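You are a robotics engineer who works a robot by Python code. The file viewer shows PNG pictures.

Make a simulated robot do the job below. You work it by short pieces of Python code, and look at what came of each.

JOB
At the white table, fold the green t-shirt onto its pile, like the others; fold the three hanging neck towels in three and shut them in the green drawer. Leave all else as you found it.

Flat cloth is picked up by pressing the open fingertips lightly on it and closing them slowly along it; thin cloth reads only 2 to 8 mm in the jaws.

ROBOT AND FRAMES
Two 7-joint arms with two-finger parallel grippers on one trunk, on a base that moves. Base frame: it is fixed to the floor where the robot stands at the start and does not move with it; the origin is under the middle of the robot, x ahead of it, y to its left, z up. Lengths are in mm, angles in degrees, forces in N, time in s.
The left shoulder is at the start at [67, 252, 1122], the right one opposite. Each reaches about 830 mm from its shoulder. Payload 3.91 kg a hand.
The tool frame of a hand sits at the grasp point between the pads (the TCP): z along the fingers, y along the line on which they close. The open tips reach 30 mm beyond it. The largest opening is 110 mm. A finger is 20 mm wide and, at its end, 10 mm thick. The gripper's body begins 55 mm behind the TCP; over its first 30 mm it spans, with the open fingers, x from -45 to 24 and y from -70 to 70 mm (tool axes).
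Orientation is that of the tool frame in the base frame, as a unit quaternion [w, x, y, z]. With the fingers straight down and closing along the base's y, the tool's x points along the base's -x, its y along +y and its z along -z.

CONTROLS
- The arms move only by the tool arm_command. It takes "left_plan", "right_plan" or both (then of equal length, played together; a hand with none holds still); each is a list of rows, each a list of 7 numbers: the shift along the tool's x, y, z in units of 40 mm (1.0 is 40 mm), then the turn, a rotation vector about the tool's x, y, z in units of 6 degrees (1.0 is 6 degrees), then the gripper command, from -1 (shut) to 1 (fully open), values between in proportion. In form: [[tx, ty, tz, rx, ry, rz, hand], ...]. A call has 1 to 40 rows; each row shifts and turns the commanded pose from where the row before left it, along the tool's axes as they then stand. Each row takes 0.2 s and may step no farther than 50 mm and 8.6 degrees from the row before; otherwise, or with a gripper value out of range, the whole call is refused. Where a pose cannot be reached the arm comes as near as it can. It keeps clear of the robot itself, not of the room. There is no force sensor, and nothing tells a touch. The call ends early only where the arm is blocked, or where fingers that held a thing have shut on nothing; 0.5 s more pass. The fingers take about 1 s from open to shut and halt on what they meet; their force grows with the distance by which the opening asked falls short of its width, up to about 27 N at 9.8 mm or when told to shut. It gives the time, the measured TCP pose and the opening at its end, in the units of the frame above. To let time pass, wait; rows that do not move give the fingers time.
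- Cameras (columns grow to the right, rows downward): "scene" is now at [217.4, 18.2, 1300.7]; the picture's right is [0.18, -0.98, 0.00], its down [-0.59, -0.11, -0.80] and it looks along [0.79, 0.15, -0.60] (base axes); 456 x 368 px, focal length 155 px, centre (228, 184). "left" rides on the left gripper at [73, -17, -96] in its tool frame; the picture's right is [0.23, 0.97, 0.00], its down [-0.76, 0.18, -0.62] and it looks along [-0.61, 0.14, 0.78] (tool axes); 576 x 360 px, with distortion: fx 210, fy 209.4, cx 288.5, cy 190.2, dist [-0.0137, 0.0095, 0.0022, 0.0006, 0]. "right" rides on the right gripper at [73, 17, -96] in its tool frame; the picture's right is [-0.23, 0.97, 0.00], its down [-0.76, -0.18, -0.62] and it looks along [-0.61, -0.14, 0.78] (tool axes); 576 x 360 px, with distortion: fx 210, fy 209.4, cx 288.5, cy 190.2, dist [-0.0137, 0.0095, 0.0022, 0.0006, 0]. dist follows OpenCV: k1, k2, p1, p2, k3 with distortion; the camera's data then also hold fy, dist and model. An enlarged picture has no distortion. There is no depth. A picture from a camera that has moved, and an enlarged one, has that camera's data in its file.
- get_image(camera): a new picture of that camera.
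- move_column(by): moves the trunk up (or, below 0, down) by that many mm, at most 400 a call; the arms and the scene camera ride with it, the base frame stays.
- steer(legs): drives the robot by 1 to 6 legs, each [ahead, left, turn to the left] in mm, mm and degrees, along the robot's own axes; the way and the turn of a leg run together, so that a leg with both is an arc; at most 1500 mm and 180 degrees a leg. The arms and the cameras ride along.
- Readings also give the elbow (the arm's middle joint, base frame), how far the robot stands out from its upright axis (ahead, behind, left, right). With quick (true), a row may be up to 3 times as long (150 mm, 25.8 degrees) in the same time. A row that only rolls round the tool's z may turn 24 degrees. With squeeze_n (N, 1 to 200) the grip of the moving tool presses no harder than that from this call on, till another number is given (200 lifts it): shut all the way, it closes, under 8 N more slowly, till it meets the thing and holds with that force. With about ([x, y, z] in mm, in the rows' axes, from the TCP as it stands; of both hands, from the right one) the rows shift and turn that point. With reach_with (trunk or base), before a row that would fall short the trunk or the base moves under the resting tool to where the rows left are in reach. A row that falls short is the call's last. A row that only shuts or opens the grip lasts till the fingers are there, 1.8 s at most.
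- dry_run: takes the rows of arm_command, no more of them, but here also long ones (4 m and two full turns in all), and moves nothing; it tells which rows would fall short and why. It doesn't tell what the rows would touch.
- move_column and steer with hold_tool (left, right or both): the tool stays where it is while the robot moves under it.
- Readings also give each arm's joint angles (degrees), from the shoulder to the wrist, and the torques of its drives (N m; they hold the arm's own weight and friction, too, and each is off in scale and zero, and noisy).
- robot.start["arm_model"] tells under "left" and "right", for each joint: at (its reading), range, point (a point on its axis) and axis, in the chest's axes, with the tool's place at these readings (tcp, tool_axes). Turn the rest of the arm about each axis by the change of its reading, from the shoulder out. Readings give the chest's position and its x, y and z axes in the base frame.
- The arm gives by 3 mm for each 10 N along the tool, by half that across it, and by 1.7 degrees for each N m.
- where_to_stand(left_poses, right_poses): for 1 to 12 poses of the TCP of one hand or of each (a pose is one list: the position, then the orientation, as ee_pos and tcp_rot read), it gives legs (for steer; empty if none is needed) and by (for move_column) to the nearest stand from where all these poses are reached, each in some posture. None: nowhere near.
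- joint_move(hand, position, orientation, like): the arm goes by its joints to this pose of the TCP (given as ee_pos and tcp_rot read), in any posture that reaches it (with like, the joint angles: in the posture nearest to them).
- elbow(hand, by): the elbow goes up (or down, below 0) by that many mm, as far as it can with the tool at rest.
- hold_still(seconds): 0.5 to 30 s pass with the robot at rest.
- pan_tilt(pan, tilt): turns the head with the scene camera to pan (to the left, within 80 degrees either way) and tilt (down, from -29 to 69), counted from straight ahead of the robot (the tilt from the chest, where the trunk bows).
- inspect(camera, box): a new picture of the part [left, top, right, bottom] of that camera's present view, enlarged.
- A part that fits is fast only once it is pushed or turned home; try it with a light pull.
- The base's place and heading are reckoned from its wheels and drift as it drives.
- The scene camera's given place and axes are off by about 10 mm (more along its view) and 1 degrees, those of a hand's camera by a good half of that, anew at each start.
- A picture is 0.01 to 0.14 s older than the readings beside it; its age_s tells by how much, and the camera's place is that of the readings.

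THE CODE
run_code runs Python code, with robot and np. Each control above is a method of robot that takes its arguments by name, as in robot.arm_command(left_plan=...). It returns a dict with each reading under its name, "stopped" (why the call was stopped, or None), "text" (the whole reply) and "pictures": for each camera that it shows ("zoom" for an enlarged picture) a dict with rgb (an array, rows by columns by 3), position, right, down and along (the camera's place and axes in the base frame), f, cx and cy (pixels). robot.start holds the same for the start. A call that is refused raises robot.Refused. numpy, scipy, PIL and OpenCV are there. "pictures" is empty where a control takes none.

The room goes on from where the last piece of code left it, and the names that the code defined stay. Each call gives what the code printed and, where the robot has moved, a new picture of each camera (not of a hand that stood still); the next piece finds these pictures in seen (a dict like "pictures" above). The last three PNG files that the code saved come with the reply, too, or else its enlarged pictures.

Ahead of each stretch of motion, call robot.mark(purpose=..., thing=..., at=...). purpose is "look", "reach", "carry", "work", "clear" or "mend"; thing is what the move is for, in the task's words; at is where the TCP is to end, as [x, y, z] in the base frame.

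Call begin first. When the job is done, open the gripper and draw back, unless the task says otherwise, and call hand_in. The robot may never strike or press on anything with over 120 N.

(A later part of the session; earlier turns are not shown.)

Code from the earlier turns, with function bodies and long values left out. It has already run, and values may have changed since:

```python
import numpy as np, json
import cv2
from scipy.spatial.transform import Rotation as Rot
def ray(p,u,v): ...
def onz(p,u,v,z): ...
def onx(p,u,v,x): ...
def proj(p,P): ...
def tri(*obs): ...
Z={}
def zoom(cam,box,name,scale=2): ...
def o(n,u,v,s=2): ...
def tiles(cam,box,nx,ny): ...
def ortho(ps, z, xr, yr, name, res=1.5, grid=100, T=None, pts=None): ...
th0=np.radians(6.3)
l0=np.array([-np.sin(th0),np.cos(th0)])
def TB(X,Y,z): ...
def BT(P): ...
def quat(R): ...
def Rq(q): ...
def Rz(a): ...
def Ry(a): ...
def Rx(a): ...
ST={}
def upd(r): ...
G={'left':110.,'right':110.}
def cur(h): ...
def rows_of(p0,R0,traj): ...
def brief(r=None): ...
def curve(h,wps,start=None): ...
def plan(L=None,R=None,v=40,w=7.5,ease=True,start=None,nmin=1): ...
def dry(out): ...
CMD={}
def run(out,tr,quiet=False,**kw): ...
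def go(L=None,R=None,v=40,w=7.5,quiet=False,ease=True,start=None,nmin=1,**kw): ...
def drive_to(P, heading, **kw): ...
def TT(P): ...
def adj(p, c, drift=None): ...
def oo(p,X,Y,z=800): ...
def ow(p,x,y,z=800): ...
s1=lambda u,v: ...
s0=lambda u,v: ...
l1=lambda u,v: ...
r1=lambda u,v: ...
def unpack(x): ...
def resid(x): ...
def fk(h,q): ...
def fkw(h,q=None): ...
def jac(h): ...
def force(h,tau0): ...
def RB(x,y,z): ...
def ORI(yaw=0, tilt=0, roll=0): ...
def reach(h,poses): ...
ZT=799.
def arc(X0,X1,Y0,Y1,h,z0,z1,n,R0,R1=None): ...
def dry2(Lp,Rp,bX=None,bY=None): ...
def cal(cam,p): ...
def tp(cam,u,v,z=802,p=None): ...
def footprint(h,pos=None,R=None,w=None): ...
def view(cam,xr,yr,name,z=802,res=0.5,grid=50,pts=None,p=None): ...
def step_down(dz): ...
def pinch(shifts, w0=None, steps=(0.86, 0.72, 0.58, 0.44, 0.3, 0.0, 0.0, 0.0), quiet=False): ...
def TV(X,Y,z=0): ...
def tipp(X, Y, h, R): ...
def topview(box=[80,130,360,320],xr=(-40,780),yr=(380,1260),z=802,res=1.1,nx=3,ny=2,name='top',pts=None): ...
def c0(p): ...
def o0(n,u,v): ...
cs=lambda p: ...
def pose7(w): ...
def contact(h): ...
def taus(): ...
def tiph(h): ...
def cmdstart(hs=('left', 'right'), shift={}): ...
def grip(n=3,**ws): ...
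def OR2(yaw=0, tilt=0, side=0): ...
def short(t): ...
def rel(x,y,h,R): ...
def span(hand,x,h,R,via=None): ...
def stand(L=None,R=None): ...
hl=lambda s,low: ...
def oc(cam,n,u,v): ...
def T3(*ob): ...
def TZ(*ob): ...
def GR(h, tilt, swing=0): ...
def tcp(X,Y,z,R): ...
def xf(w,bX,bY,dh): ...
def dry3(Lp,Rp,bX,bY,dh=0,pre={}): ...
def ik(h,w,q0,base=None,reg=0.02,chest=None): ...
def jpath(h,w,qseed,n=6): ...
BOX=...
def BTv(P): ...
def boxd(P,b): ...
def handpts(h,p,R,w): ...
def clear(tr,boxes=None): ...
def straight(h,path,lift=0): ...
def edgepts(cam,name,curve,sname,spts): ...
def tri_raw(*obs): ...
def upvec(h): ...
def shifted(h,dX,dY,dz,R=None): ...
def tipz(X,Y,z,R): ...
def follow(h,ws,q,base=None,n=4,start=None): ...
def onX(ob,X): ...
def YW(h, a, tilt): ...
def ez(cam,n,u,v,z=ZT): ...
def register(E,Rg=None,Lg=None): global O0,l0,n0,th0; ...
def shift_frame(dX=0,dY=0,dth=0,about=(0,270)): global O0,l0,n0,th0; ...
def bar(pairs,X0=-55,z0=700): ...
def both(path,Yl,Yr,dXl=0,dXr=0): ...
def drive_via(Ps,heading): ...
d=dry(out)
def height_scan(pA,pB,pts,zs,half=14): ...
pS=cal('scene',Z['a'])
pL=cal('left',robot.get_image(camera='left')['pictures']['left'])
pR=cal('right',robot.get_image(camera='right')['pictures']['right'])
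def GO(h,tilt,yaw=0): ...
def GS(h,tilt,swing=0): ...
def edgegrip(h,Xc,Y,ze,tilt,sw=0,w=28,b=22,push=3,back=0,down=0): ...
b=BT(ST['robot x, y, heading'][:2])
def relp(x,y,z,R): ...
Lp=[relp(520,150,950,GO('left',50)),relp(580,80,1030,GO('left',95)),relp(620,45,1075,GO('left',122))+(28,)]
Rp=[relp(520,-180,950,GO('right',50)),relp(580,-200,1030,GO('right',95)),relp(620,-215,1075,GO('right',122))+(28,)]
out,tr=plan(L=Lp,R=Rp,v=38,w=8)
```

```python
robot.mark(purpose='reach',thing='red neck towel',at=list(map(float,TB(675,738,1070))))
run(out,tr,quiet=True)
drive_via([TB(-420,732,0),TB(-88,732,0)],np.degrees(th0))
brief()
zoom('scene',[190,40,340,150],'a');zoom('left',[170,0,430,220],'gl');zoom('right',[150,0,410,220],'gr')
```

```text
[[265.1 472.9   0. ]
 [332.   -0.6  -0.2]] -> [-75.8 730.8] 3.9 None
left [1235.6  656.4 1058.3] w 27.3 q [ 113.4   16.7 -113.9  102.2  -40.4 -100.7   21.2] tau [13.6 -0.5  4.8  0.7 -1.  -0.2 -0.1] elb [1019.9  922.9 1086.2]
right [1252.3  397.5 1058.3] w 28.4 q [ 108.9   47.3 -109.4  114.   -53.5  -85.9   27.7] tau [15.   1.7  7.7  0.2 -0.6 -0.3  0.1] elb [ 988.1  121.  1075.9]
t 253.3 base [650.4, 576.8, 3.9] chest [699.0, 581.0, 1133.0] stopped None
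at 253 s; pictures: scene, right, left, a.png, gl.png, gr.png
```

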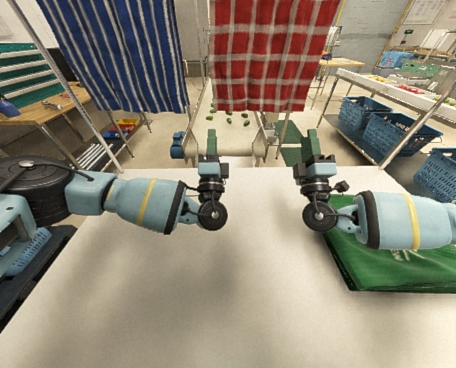

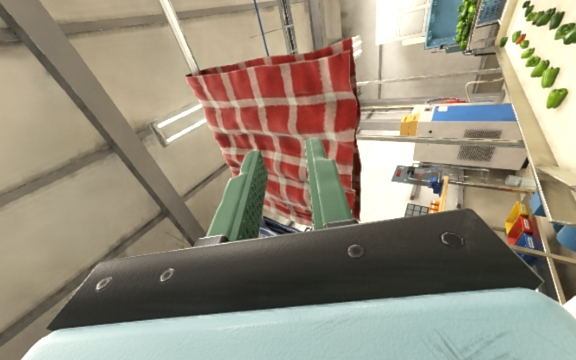

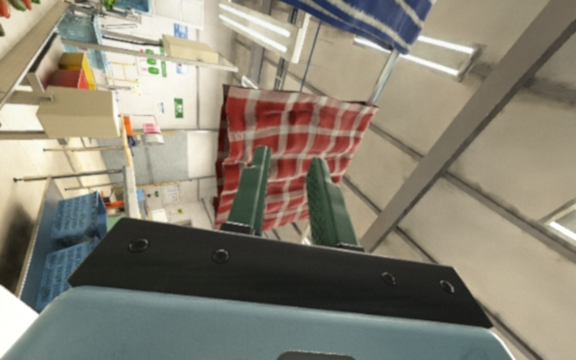

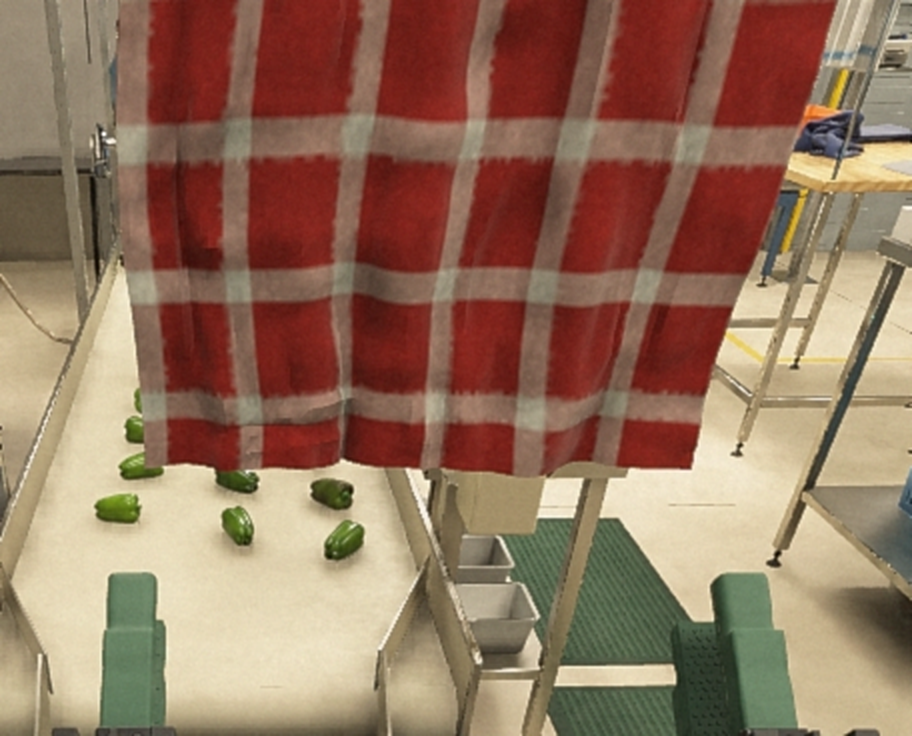

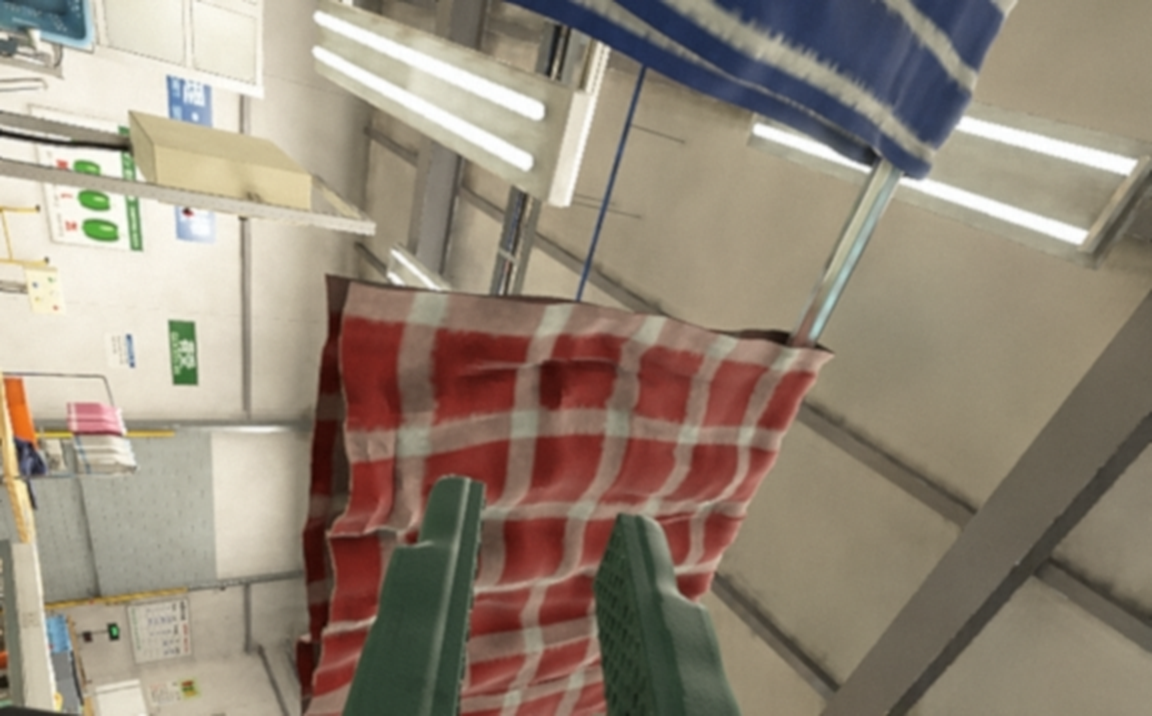

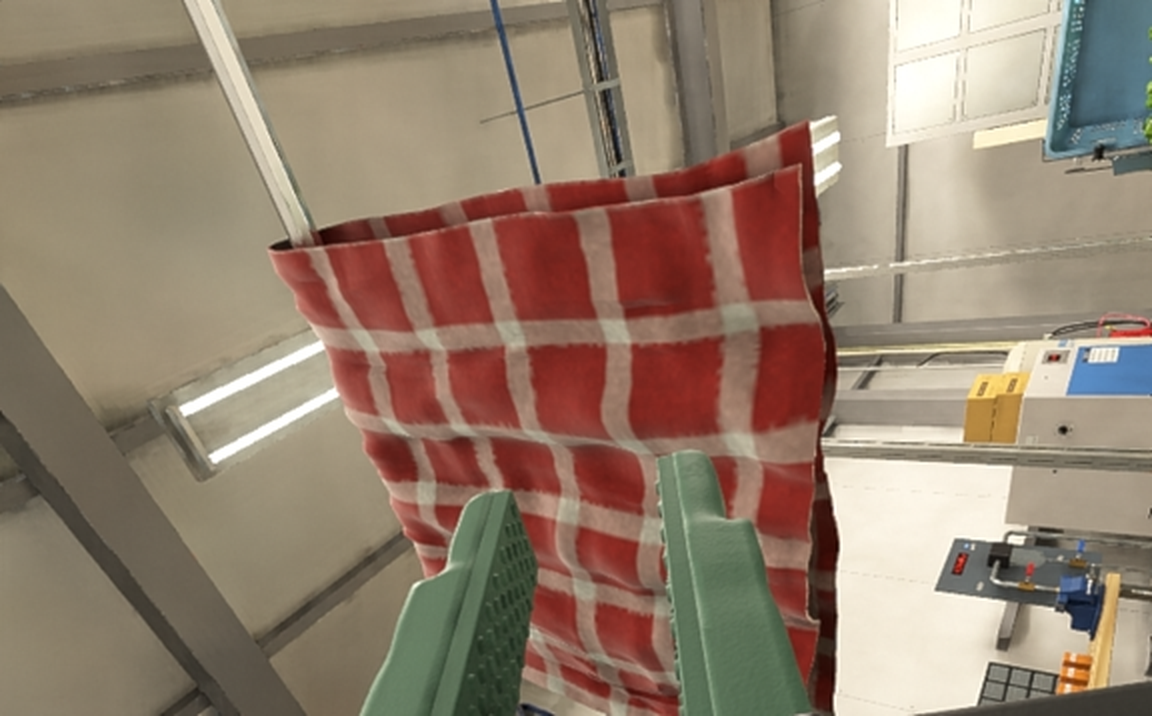

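```python
print('front L',TZ(oc('scene','a',146,466),oc('left','gl',349,281)))
print('front R',TZ(oc('scene','a',692,469),oc('right','gr',801,165)))
print('stripe1 L',TZ(oc('scene','a',249,470),oc('left','gl',346,447)),'stripe R',TZ(oc('scene','a',605,464),oc('right','gr',812,315)))
for X in(705,720,735): print(X,'back L',onX(oc('left','gl',327,275),X),onX(oc('left','gl',322,350),X),'back R',onX(oc('right','gr',810,121),X),onX(oc('right','gr',818,230),X))
edgepts('left','gl',[(349,281),(343,316),(339,350),(343,390),(346,447)],'a',[(175,465),(195,464),(215,466)])
edgepts('right','gr',[(801,165),(802,220),(803,270),(812,315)],'a',[(665,468),(645,466),(625,464)])
print('table back edge',tp('scene',150,169,799),tp('scene',280,168,799),'post',tp('scene',120,172,799),tp('scene',380,171,799))
```

```text
front L (array([ 682.4,  762.2, 1081. ]), [0.1, 0.1])
front R (array([ 677.2,  459.4, 1078.3]), [2.8, 2.8])
stripe1 L (array([ 672.8,  705.4, 1081.1]), [0.7, 0.7]) stripe R (array([ 684.7,  505.7, 1079.2]), [2.7, 2.7])
705 back L [ 705.   756.5 1081. ] [ 705.   728.9 1080.5] back R [ 705.   448.7 1086.8] [ 705.   481.  1085.2]
720 back L [ 720.   752.1 1086. ] [ 720.   722.9 1085.5] back R [ 720.   449.8 1092.1] [ 720.   483.9 1090.4]
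735 back L [ 735.   747.6 1091.1] [ 735.   716.8 1090.6] back R [ 735.   450.9 1097.4] [ 735.   486.7 1095.6]
(175, 465) [ 684.9  746.5 1080.4] 0.15
(195, 464) [ 685.6  735.4 1080.5] 0.08
(215, 466) [ 681.1  724.4 1081. ] 0.17
(665, 468) [ 672.7  479.  1079.1] 0.12
(645, 466) [ 674.8  489.4 1079.6] 0.14
(625, 464) [ 678.5  499.2 1079.4] 0.15
table back edge [ 730.  1094.5  799. ] [719.9 466.7 799. ] post [ 711.5 1230.4  799. ] [684.9   7.2 799. ]
at 253 s; pictures: none, as the robot has not moved
```

```python
gL=edgegrip('left',685,738,1080.5,136,-6,w=24,b=23,push=2); gR=edgegrip('right',674,484,1079,131,-8,w=24,b=23,push=2)
def preg(g,d=40): return (g[0]-g[1][:,2]*d,g[1],g[2])
for k in('drawer','sideL','sideR','handle'): pass
out,tr=plan(L=[preg(gL),gL],R=[preg(gR,34),gR],v=20); d=dry(out); print(len(out['left']),d,clear(tr))
if 'every row' in d and min([v[0] for v in clear(tr).values()]+[99])>0:
    run(out,tr)
    zoom('left',[190,60,390,230],'gl',1);zoom('right',[190,60,390,230],'gr',1)
```

```text
10 every row is in reach {'left:table': (50, 6), 'right:pile': (39, 6)}
left err [-0.7 -0.4  0.3] ang 0.2
right err [-0.4  0.7  0.5] ang 0.2
left [1397.   649.4 1074. ] w 24.3 q [ 108.4   -1.8 -115.4   42.   -52.4  -76.6   50.5] tau [16.5 -0.9  3.3 -1.6 -0.5 -0.6 -0.2] elb [1027.1  816.  1056. ]
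right [1405.   397.3 1074. ] w 25.4 q [ 107.2   27.3 -103.4   68.8  -54.5  -77.9   47.6] tau [20.2  2.4  7.2 -1.2 -0.3 -0.5 -0.1] elb [1042.1  223.  1059.9]
t 255.8 base [650.7, 576.8, 3.9] chest [698.8, 581.0, 1133.2] stopped None
at 256 s; pictures: scene, right, left, gl.png, gr.png
```

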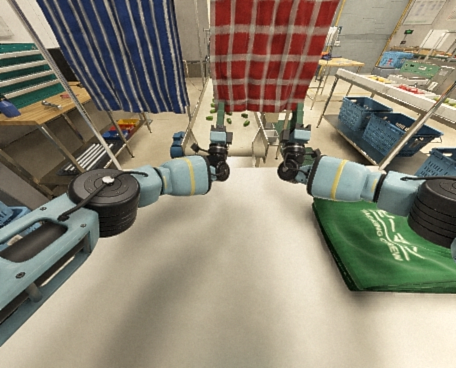

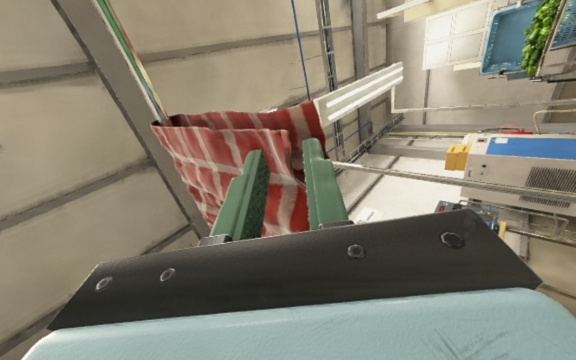

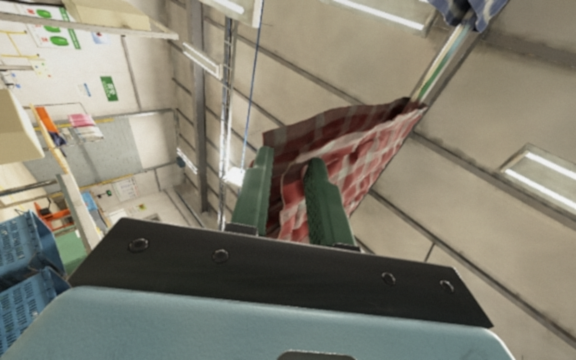

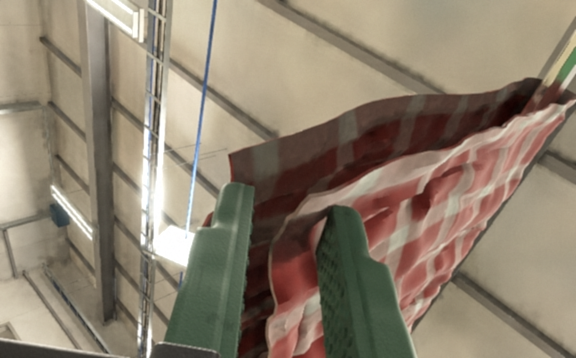

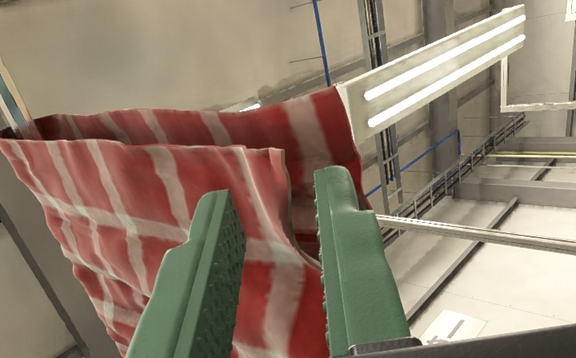

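```python
zoom('scene',[262,85,322,133],'a');zoom('right',[230,110,350,200],'gr')
p,R=cur('right'); w=ST['right_gripper_width']
for s in(-1,1): print('tip inner',BT(p+R@np.array([0,s*w/2,30])))
```

```text
tip inner [ 675.3  484.6 1103. ]
tip inner [ 691.9  484.7 1083.8]
at 256 s; pictures: a.png, gr.png
```

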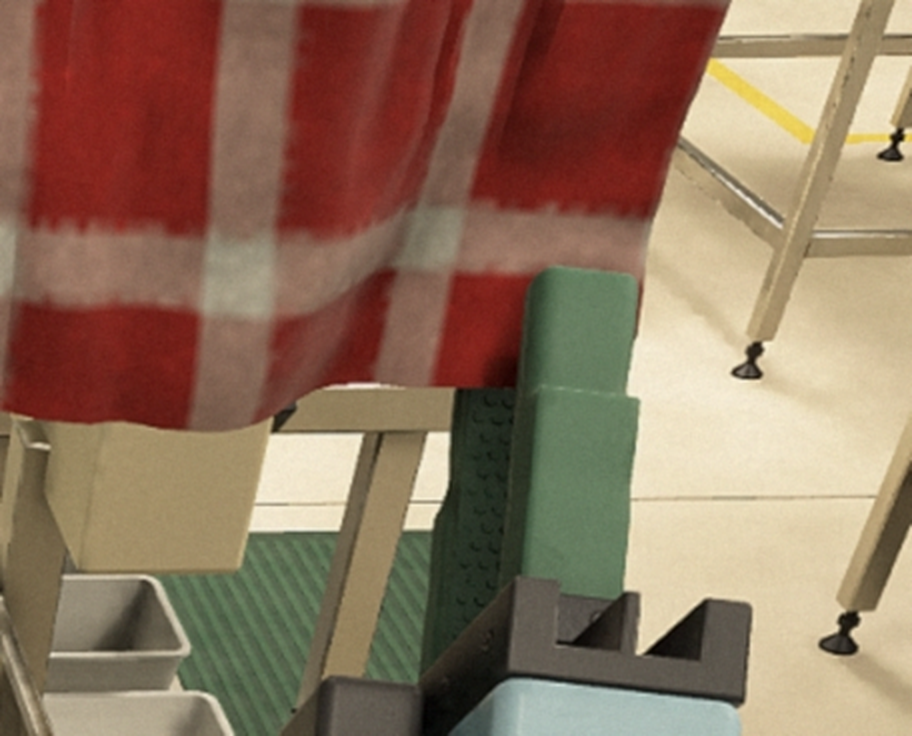

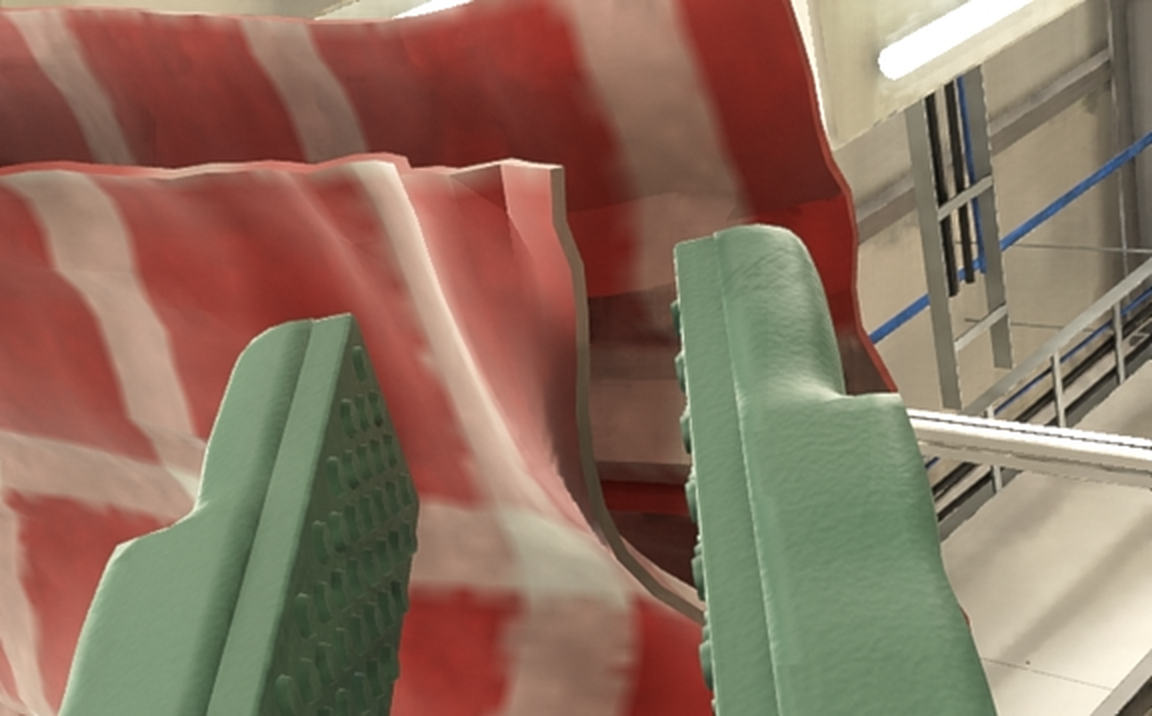

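```python
edgepts('right','gr',[(558,166),(560,220),(582,280),(585,420),(605,520),(650,580),(700,615)],'a',[(510,388),(470,387),(430,386),(385,385)])
```

```text
(510, 388) [ 677.   490.7 1081.9] 0.13
(470, 387) [ 680.9  498.  1080.7] 0.01
(430, 386) [ 684.7  503.5 1081.3] 4.94
(385, 385) [ 688.5  509.2 1082.6] 12.33
at 256 s; pictures: none, as the robot has not moved
```

```python
pinch({h:upvec(h)*8+cur(h)[1][:,2]*3 for h in('left','right')},steps=(0.55,0.,0.,0.),quiet=True)
robot.mark(purpose='carry',thing='red neck towel: off the rail onto the table',at=list(map(float,TB(20,808,850))))
Lp=[tipz(615,748,1115,GS('left',120,-4))]; Rp=[tipz(612,494,1113,GS('right',118,-5))]
out,tr=plan(L=Lp,R=Rp,v=24); d=dry(out); print(d)
if 'every row' in d:
    run(out,tr); zoom('left',[150,0,430,230],'gl',1);zoom('right',[150,0,430,230],'gr',1)
```

```text
every row is in reach
left err [ 0.4  0.6 -0.6] ang 0.4
right err [-0.5  0.9 -0.5] ang 0.4
left [1311.8  652.2 1099.4] w 1.9 q [ 118.1   15.  -111.1   89.5  -34.7  -85.1   25.3] tau [14.5  0.3  5.9  0.  -0.9 -0.4 -0.1] elb [1025.   912.9 1114. ]
right [1328.6  399.6 1098.5] w 1.9 q [ 113.1   41.9 -103.5  102.   -41.7  -77.4   28.5] tau [16.7  1.4  8.  -0.3 -0.6 -0.4 -0.1] elb [1010.   146.9 1095. ]
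t 258.8 base [650.7, 576.8, 3.9] chest [698.8, 581.2, 1133.2] stopped None
at 259 s; pictures: scene, right, left, gl.png, gr.png
```

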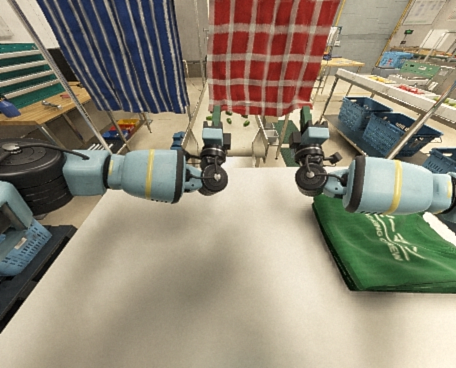

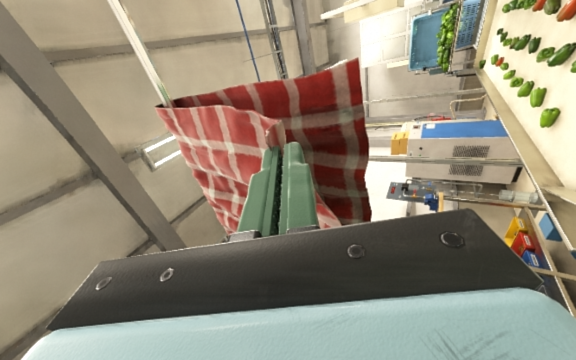

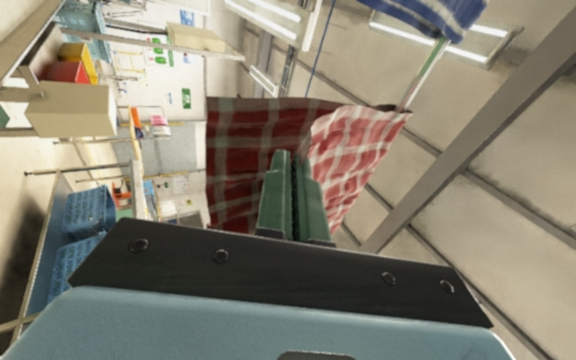

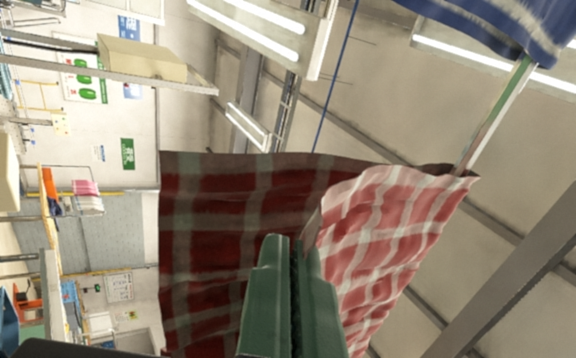

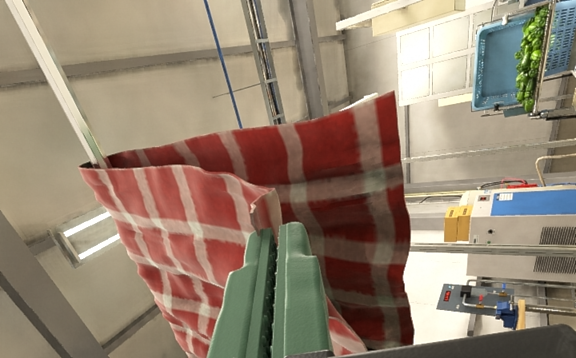

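```python
brief()
import inspect as _i
from PIL import Image
for c in ['scene','left','right']:
    r=robot.get_image(camera=c)
    Image.fromarray(r['pictures'][c]['rgb']).resize((r['pictures'][c]['rgb'].shape[1]*2,r['pictures'][c]['rgb'].shape[0]*2),Image.LANCZOS).save(f'now_{c}.png')
```

```text
left [1311.8  652.2 1099.4] w 1.9 q [ 118.1   15.  -111.1   89.5  -34.7  -85.1   25.3] tau [14.5  0.3  5.9  0.  -0.9 -0.4 -0.1] elb [1025.   912.9 1114. ]
right [1328.6  399.6 1098.5] w 1.9 q [ 113.1   41.9 -103.5  102.   -41.7  -77.4   28.5] tau [16.7  1.4  8.  -0.3 -0.6 -0.4 -0.1] elb [1010.   146.9 1095. ]
t 258.8 base [650.7, 576.8, 3.9] chest [698.8, 581.2, 1133.2] stopped None
at 259 s; pictures: now_scene.png, now_left.png, now_right.png
```

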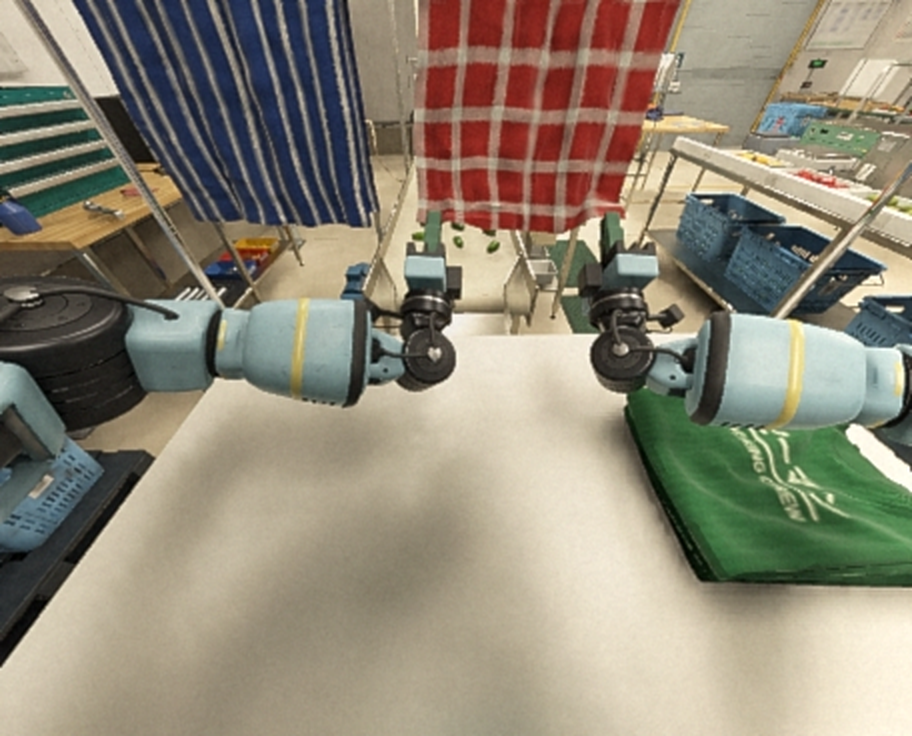

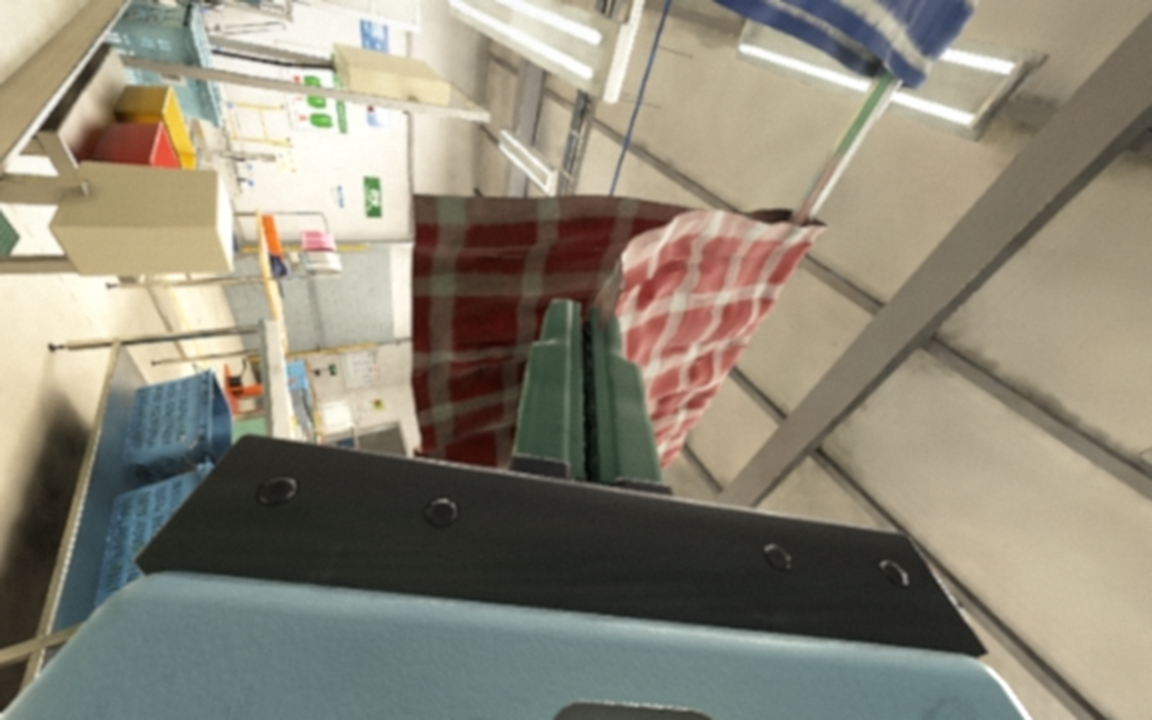

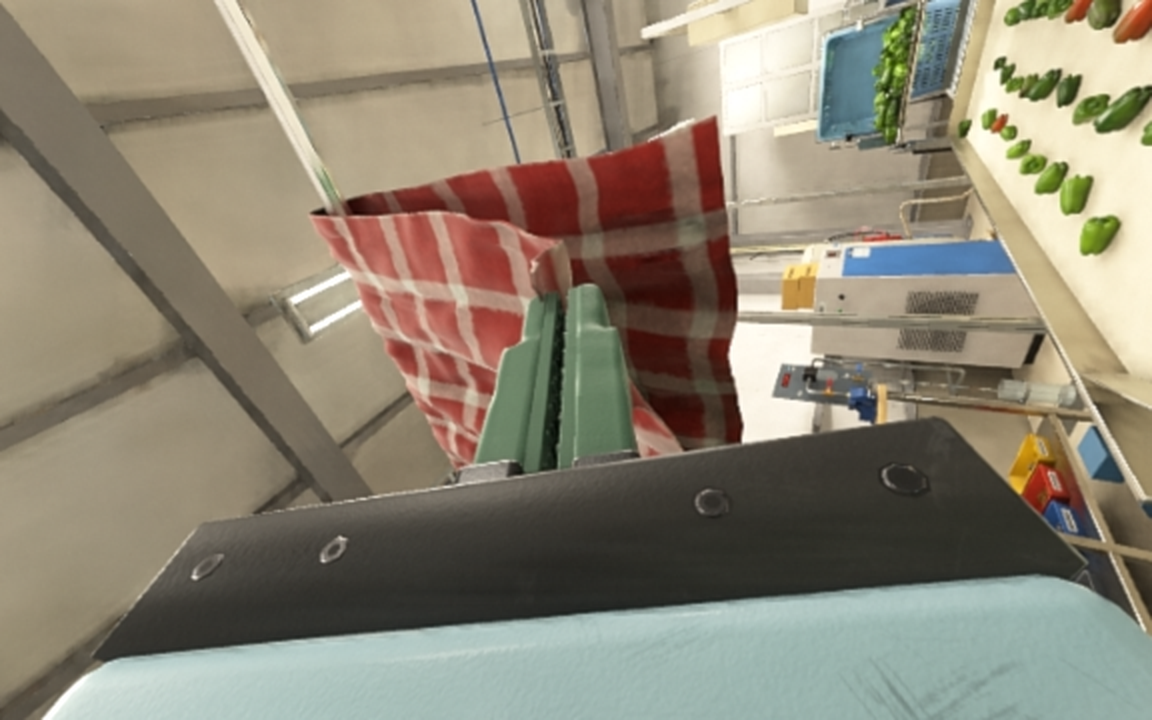

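```python
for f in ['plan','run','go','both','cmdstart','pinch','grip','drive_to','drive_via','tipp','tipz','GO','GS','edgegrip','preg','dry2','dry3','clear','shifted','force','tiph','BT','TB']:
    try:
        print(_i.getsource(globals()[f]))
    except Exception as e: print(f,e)
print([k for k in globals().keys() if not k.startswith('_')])
print(BOX)
print(G,CMD)
print(np.degrees(th0))
```

```text
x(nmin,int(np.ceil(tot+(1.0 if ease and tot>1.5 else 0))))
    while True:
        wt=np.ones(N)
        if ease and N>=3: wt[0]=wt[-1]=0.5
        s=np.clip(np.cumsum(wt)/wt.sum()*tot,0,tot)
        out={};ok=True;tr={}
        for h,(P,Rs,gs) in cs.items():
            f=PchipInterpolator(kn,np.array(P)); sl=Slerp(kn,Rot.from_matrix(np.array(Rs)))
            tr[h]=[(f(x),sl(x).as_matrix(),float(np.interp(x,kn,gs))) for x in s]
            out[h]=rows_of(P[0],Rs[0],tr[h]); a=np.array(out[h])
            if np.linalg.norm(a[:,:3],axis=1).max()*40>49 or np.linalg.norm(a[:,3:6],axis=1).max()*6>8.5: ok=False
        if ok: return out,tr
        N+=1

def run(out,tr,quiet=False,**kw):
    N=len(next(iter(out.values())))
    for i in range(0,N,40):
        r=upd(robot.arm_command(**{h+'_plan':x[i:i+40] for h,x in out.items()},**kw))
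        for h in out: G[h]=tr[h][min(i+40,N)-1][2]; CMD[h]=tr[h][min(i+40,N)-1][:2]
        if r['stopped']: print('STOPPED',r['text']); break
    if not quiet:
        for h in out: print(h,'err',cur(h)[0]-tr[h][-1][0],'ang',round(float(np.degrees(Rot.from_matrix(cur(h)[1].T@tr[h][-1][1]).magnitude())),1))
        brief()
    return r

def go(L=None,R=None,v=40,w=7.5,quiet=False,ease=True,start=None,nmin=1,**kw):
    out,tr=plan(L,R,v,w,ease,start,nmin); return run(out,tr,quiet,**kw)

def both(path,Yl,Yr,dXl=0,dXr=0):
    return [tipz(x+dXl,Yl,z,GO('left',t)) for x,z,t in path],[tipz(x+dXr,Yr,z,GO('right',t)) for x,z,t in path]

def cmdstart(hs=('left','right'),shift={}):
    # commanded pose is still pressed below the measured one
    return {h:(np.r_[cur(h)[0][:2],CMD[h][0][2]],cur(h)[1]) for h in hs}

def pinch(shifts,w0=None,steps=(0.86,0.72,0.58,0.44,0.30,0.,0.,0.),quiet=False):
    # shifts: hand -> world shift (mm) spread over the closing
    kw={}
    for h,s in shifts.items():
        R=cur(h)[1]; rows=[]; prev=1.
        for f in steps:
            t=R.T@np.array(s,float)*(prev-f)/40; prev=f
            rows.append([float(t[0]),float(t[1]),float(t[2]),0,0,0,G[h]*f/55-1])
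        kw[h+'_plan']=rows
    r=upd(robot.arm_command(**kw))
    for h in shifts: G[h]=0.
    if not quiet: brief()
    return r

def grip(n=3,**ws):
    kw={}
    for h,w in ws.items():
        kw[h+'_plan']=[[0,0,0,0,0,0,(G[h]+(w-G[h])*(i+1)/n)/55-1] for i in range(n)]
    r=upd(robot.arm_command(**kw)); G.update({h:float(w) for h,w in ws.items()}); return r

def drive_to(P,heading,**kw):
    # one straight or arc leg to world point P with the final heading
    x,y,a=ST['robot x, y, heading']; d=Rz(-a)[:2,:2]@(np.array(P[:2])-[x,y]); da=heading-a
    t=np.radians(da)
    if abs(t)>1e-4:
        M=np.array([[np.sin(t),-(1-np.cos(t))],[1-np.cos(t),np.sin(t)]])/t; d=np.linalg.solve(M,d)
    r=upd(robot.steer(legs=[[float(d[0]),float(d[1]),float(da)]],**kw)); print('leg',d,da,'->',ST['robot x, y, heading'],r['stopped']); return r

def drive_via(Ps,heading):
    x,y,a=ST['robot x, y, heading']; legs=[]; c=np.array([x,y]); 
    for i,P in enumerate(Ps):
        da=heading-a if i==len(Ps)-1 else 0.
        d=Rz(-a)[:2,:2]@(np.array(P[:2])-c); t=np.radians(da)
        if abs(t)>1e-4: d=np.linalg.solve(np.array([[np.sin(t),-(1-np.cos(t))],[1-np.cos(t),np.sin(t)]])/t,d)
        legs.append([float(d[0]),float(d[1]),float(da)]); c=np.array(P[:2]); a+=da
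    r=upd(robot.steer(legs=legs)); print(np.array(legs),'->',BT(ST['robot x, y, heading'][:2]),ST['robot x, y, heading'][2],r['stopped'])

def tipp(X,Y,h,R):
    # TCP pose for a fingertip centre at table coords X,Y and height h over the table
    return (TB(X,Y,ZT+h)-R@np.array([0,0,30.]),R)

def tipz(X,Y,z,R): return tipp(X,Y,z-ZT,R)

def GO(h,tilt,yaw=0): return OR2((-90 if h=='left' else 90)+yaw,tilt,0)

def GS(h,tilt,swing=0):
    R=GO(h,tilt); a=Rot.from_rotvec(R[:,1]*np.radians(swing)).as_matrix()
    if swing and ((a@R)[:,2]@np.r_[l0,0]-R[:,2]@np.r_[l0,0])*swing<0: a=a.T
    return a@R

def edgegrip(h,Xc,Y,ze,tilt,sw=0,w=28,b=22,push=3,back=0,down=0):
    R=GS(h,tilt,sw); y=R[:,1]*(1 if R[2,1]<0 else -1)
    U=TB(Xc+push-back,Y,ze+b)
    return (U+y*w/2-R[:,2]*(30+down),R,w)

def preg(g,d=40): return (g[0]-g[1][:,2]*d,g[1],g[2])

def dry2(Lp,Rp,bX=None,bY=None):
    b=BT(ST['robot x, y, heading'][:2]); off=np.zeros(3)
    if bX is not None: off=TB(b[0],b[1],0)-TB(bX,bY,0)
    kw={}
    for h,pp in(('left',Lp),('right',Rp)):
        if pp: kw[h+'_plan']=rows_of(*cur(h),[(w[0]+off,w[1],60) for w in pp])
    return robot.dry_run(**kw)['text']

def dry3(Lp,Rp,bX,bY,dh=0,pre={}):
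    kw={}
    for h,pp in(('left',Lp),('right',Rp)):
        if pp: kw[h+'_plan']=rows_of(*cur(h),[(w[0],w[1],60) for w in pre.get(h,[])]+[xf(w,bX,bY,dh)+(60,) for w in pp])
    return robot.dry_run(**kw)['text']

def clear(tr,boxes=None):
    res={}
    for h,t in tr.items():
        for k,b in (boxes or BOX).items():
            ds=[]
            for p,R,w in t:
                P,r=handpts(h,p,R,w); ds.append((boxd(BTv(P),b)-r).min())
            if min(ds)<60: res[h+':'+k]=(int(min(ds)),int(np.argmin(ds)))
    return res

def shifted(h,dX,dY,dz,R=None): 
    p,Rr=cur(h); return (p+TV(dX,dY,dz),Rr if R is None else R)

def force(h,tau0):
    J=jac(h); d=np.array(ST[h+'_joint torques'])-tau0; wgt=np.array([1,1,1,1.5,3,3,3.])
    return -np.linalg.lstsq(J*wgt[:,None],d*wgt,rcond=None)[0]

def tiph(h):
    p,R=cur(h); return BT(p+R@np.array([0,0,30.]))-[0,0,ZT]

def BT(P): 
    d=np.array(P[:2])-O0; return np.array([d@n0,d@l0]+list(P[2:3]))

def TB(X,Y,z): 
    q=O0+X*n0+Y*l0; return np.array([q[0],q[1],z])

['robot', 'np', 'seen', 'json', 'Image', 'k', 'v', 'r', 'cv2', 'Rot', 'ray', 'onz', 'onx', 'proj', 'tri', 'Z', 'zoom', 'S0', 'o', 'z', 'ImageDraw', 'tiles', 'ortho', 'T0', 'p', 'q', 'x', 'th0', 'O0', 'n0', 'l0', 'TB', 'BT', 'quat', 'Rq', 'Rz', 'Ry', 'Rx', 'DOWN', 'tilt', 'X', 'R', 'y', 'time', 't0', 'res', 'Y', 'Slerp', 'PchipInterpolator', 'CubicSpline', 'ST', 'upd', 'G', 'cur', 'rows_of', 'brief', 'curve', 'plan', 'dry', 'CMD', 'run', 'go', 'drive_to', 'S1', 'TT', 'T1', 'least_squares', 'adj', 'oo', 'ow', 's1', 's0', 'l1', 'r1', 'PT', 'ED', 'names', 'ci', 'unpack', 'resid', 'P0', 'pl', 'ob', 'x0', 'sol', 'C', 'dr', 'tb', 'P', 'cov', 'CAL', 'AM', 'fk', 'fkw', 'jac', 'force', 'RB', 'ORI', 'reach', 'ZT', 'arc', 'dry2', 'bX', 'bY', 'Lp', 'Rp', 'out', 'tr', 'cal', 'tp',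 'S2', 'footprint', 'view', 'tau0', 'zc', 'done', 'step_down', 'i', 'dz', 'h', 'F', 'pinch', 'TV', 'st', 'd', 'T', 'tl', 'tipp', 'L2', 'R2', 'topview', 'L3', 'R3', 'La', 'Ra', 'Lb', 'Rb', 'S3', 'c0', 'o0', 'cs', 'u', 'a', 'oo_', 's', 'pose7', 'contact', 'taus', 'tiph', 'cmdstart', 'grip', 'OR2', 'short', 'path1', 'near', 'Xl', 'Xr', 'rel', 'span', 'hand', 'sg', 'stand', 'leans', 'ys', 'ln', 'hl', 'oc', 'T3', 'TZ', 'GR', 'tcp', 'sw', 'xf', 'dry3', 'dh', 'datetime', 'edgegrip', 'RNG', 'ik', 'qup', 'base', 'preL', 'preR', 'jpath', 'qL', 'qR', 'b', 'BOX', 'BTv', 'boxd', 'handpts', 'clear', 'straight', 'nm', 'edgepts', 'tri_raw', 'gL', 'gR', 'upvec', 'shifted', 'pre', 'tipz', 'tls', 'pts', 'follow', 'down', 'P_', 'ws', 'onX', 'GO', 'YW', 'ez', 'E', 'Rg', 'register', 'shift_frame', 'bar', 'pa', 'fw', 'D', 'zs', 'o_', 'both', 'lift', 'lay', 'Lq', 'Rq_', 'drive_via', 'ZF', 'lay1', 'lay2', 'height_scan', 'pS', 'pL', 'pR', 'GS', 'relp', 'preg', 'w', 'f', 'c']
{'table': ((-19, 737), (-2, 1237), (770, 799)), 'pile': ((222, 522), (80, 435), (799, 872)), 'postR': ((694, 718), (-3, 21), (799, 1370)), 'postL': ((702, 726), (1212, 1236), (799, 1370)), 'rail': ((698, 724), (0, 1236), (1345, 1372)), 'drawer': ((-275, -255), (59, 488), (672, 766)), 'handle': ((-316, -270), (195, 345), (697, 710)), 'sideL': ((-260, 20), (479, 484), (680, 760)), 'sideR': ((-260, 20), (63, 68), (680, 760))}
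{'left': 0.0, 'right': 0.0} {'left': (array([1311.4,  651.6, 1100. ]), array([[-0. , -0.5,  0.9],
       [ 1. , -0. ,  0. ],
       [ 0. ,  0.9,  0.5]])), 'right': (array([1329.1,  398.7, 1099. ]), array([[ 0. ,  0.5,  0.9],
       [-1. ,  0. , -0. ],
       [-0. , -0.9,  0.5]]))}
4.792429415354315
at 259 s; pictures: none, as the robot has not moved
```

```python
print(BT(ST['robot x, y, heading'][:2]), tiph('left'), tiph('right'))
for bX,bY in [(-400,776),(-400,750),(-390,731)]:
    dY=bY-731; dX=bX+76
    pathL=[tipz(615+dX-60,748+dY+3,1050,GO('left',105)),tipz(160,800,965,GO('left',80)),tipz(85,806,880,GO('left',56)),tipz(30,808,ZT+26,GO('left',40))]
    pathR=[tipz(612+dX-60,494+dY+3,1050,GO('right',105)),tipz(160,546,965,GO('right',80)),tipz(85,552,880,GO('right',56)),tipz(30,554,ZT+26,GO('right',40))]
    pathL+= [tipp(100,808,70,GO('left',20)),tipp(215,812,26,GO('left',0)),tipp(215,812,0,GO('left',0))]
    pathR+= [tipp(100,554,70,GO('right',20)),tipp(215,550,26,GO('right',0)),tipp(215,550,0,GO('right',0))]
    print(bX,bY,dry2(pathL,pathR,bX,bY)[:900]);print()
```

```text
[-75.5 730.7] [615.4 748.4 315.5] [611.5 494.9 313.7]
-400 776 every row is in reach

-400 750 every row is in reach

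-390 731 every row is in reach
at 259 s; pictures: scene
```

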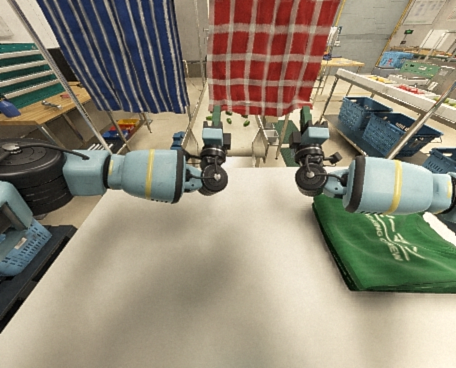

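```python
robot.mark(purpose='carry',thing='red neck towel',at=[float(v) for v in TB(290,793,1100)-np.r_[0,0,0]])
drive_to(TB(-400,776,0),np.degrees(th0))
brief(); print(BT(ST['robot x, y, heading'][:2]), tiph('left'), tiph('right'))
```

```text
leg [-324.8   42.7] 0.8924294153543149 -> [330.1, 597.0, 4.6] None
left [ 986.7  680.1 1100.4] w 1.9 q [ 118.1   15.  -111.    89.5  -34.7  -85.1   25.3] tau [14.6 -0.3  5.5 -0.1 -0.9 -0.4 -0.1] elb [ 695.9  937.1 1113.8]
right [1007.5  427.6 1098.6] w 1.9 q [ 113.2   42.1 -103.5  102.1  -41.5  -77.1   28.1] tau [16.7  1.5  8.5 -0.5 -0.6 -0.3 -0.1] elb [ 693.1  169.9 1094.9]
t 261.8 base [330.1, 597.0, 4.6] chest [375.1, 599.5, 1133.3] stopped None
[-393.3  777.7] [293.8 803.8 316.5] [293.9 550.1 313.7]
at 262 s; pictures: scene, right, left
```

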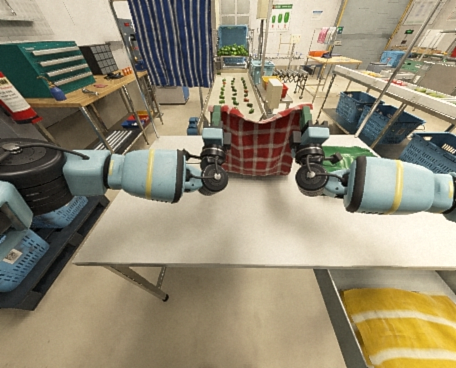

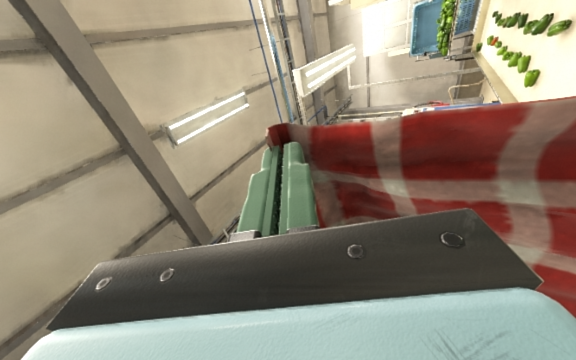

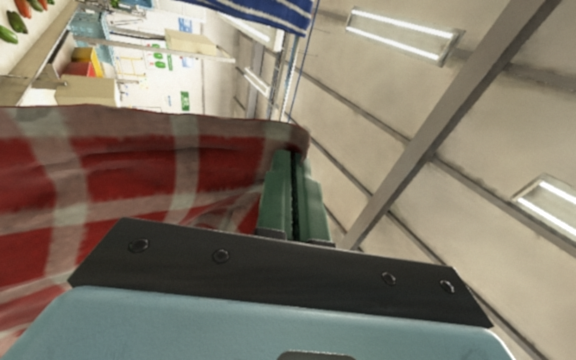

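```python
zoom('scene',[180,90,400,220],'z1')
```

```text
at 264 s; pictures: z1.png
```

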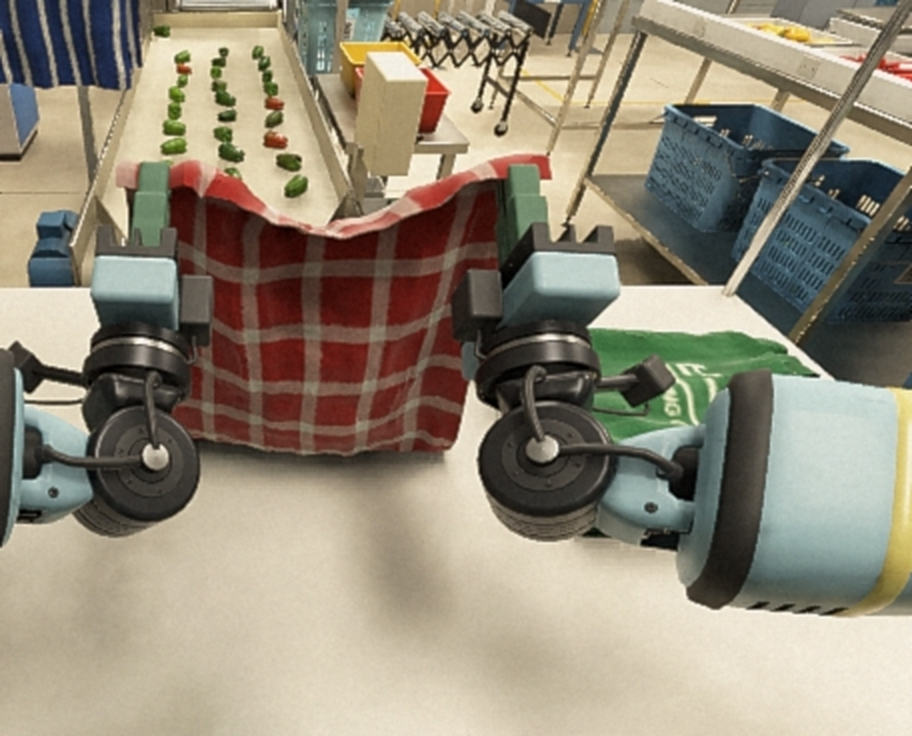

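```python
print(ez('scene','z1',200,445,805),ez('scene','z1',320,455,805),ez('scene','z1',445,452,805))
print(ez('scene','z1',575,540,800))
```

```text
[1081.4  656.2  805. ] [1074.3  524.4  805. ] [1089.   388.2  805. ]
[974.9 285.3 800. ]
at 264 s; pictures: none, as the robot has not moved
```

```python
path=[(215,1052,103),(130,962,80),(68,882,57),(28,ZT+24,40)]
Lp=[tipz(x,y,z,GO('left',t)) for (x,z,t),y in zip(path,(807,809,810,810))]
Rp=[tipz(x,y,z,GO('right',t)) for (x,z,t),y in zip(path,(547,545,544,544))]
out,tr=plan(Lp,Rp,v=28,w=7); print(len(out['left']),dry(out),clear(tr))
```

```text
15 right hand would fall short: row 11, 12 (row 11: joint 4 at its end (1 is at the shoulder); short by 17.0 mm and 4.0 degrees; another posture of the arm reaches the last pose; with reach_with the robot looks for a place from which the rows are in reach) {'left:table': (16, 14), 'right:table': (16, 14)}
at 264 s; pictures: scene
```

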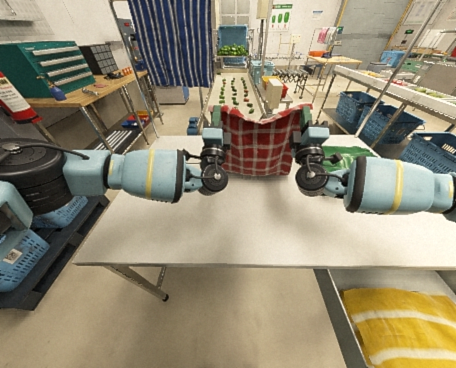

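```python
for path in ([(225,1056,97),(140,966,70),(75,885,48),(30,ZT+24,38)],[(230,1056,92),(150,966,62),(82,885,44),(34,ZT+24,36)]):
    Lp=[tipz(x,y,z,GO('left',t)) for (x,z,t),y in zip(path,(807,809,810,810))]
    Rp=[tipz(x,y,z,GO('right',t)) for (x,z,t),y in zip(path,(547,545,544,544))]
    out,tr=plan(Lp,Rp,v=28,w=7); print(len(out['left']),dry(out),clear(tr))
```

```text
15 every row is in reach {'left:table': (17, 14), 'right:table': (17, 14)}
16 every row is in reach {'left:table': (17, 15), 'right:table': (17, 15)}
at 264 s; pictures: scene
```

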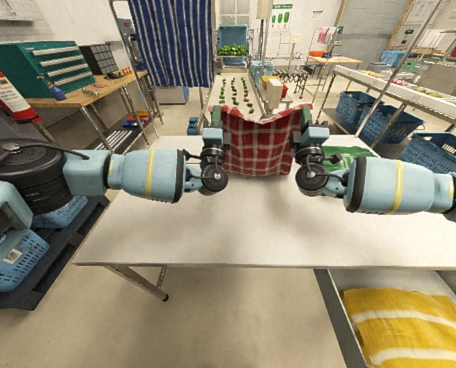

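```python
path=[(225,1056,97),(140,966,70),(75,885,48),(30,ZT+24,39)]
Lp=[tipz(x,y,z,GO('left',t)) for (x,z,t),y in zip(path,(807,809,810,810))]
Rp=[tipz(x,y,z,GO('right',t)) for (x,z,t),y in zip(path,(547,545,544,544))]
robot.mark(purpose='carry',thing='red neck towel',at=[float(v) for v in Lp[-1][0]])
go(Lp,Rp,v=28,w=7); print(tiph('left'),tiph('right'))
view('scene',(-60,760),(380,1000),'v1',z=803,res=0.8)
```

```text
left err [ 0.3  0.4 -1.1] ang 0.5
right err [-0.7 -0.7 -0.2] ang 0.2
left [730.7 663.4 845.2] w 1.9 q [  95.3   19.4  -96.9  127.8   26.5 -103.7   13.8] tau [10.4 -2.1  4.4  3.2 -0.6 -0.1 -0.1] elb [663.  958.1 995.1]
right [752.  397.2 846.1] w 1.9 q [ 108.5   59.9 -112.7  143.6   21.6  -77.9    7. ] tau [10.4  1.6  5.6  1.7 -0.3 -0.  -0.2] elb [ 619.9   90.9 1080.1]
t 267.1 base [329.8, 597.0, 4.6] chest [375.3, 599.5, 1132.7] stopped None
[ 30.4 810.3  23. ] [ 29.3 543.4  23.8]
at 267 s; pictures: scene, right, left, v1.png
```

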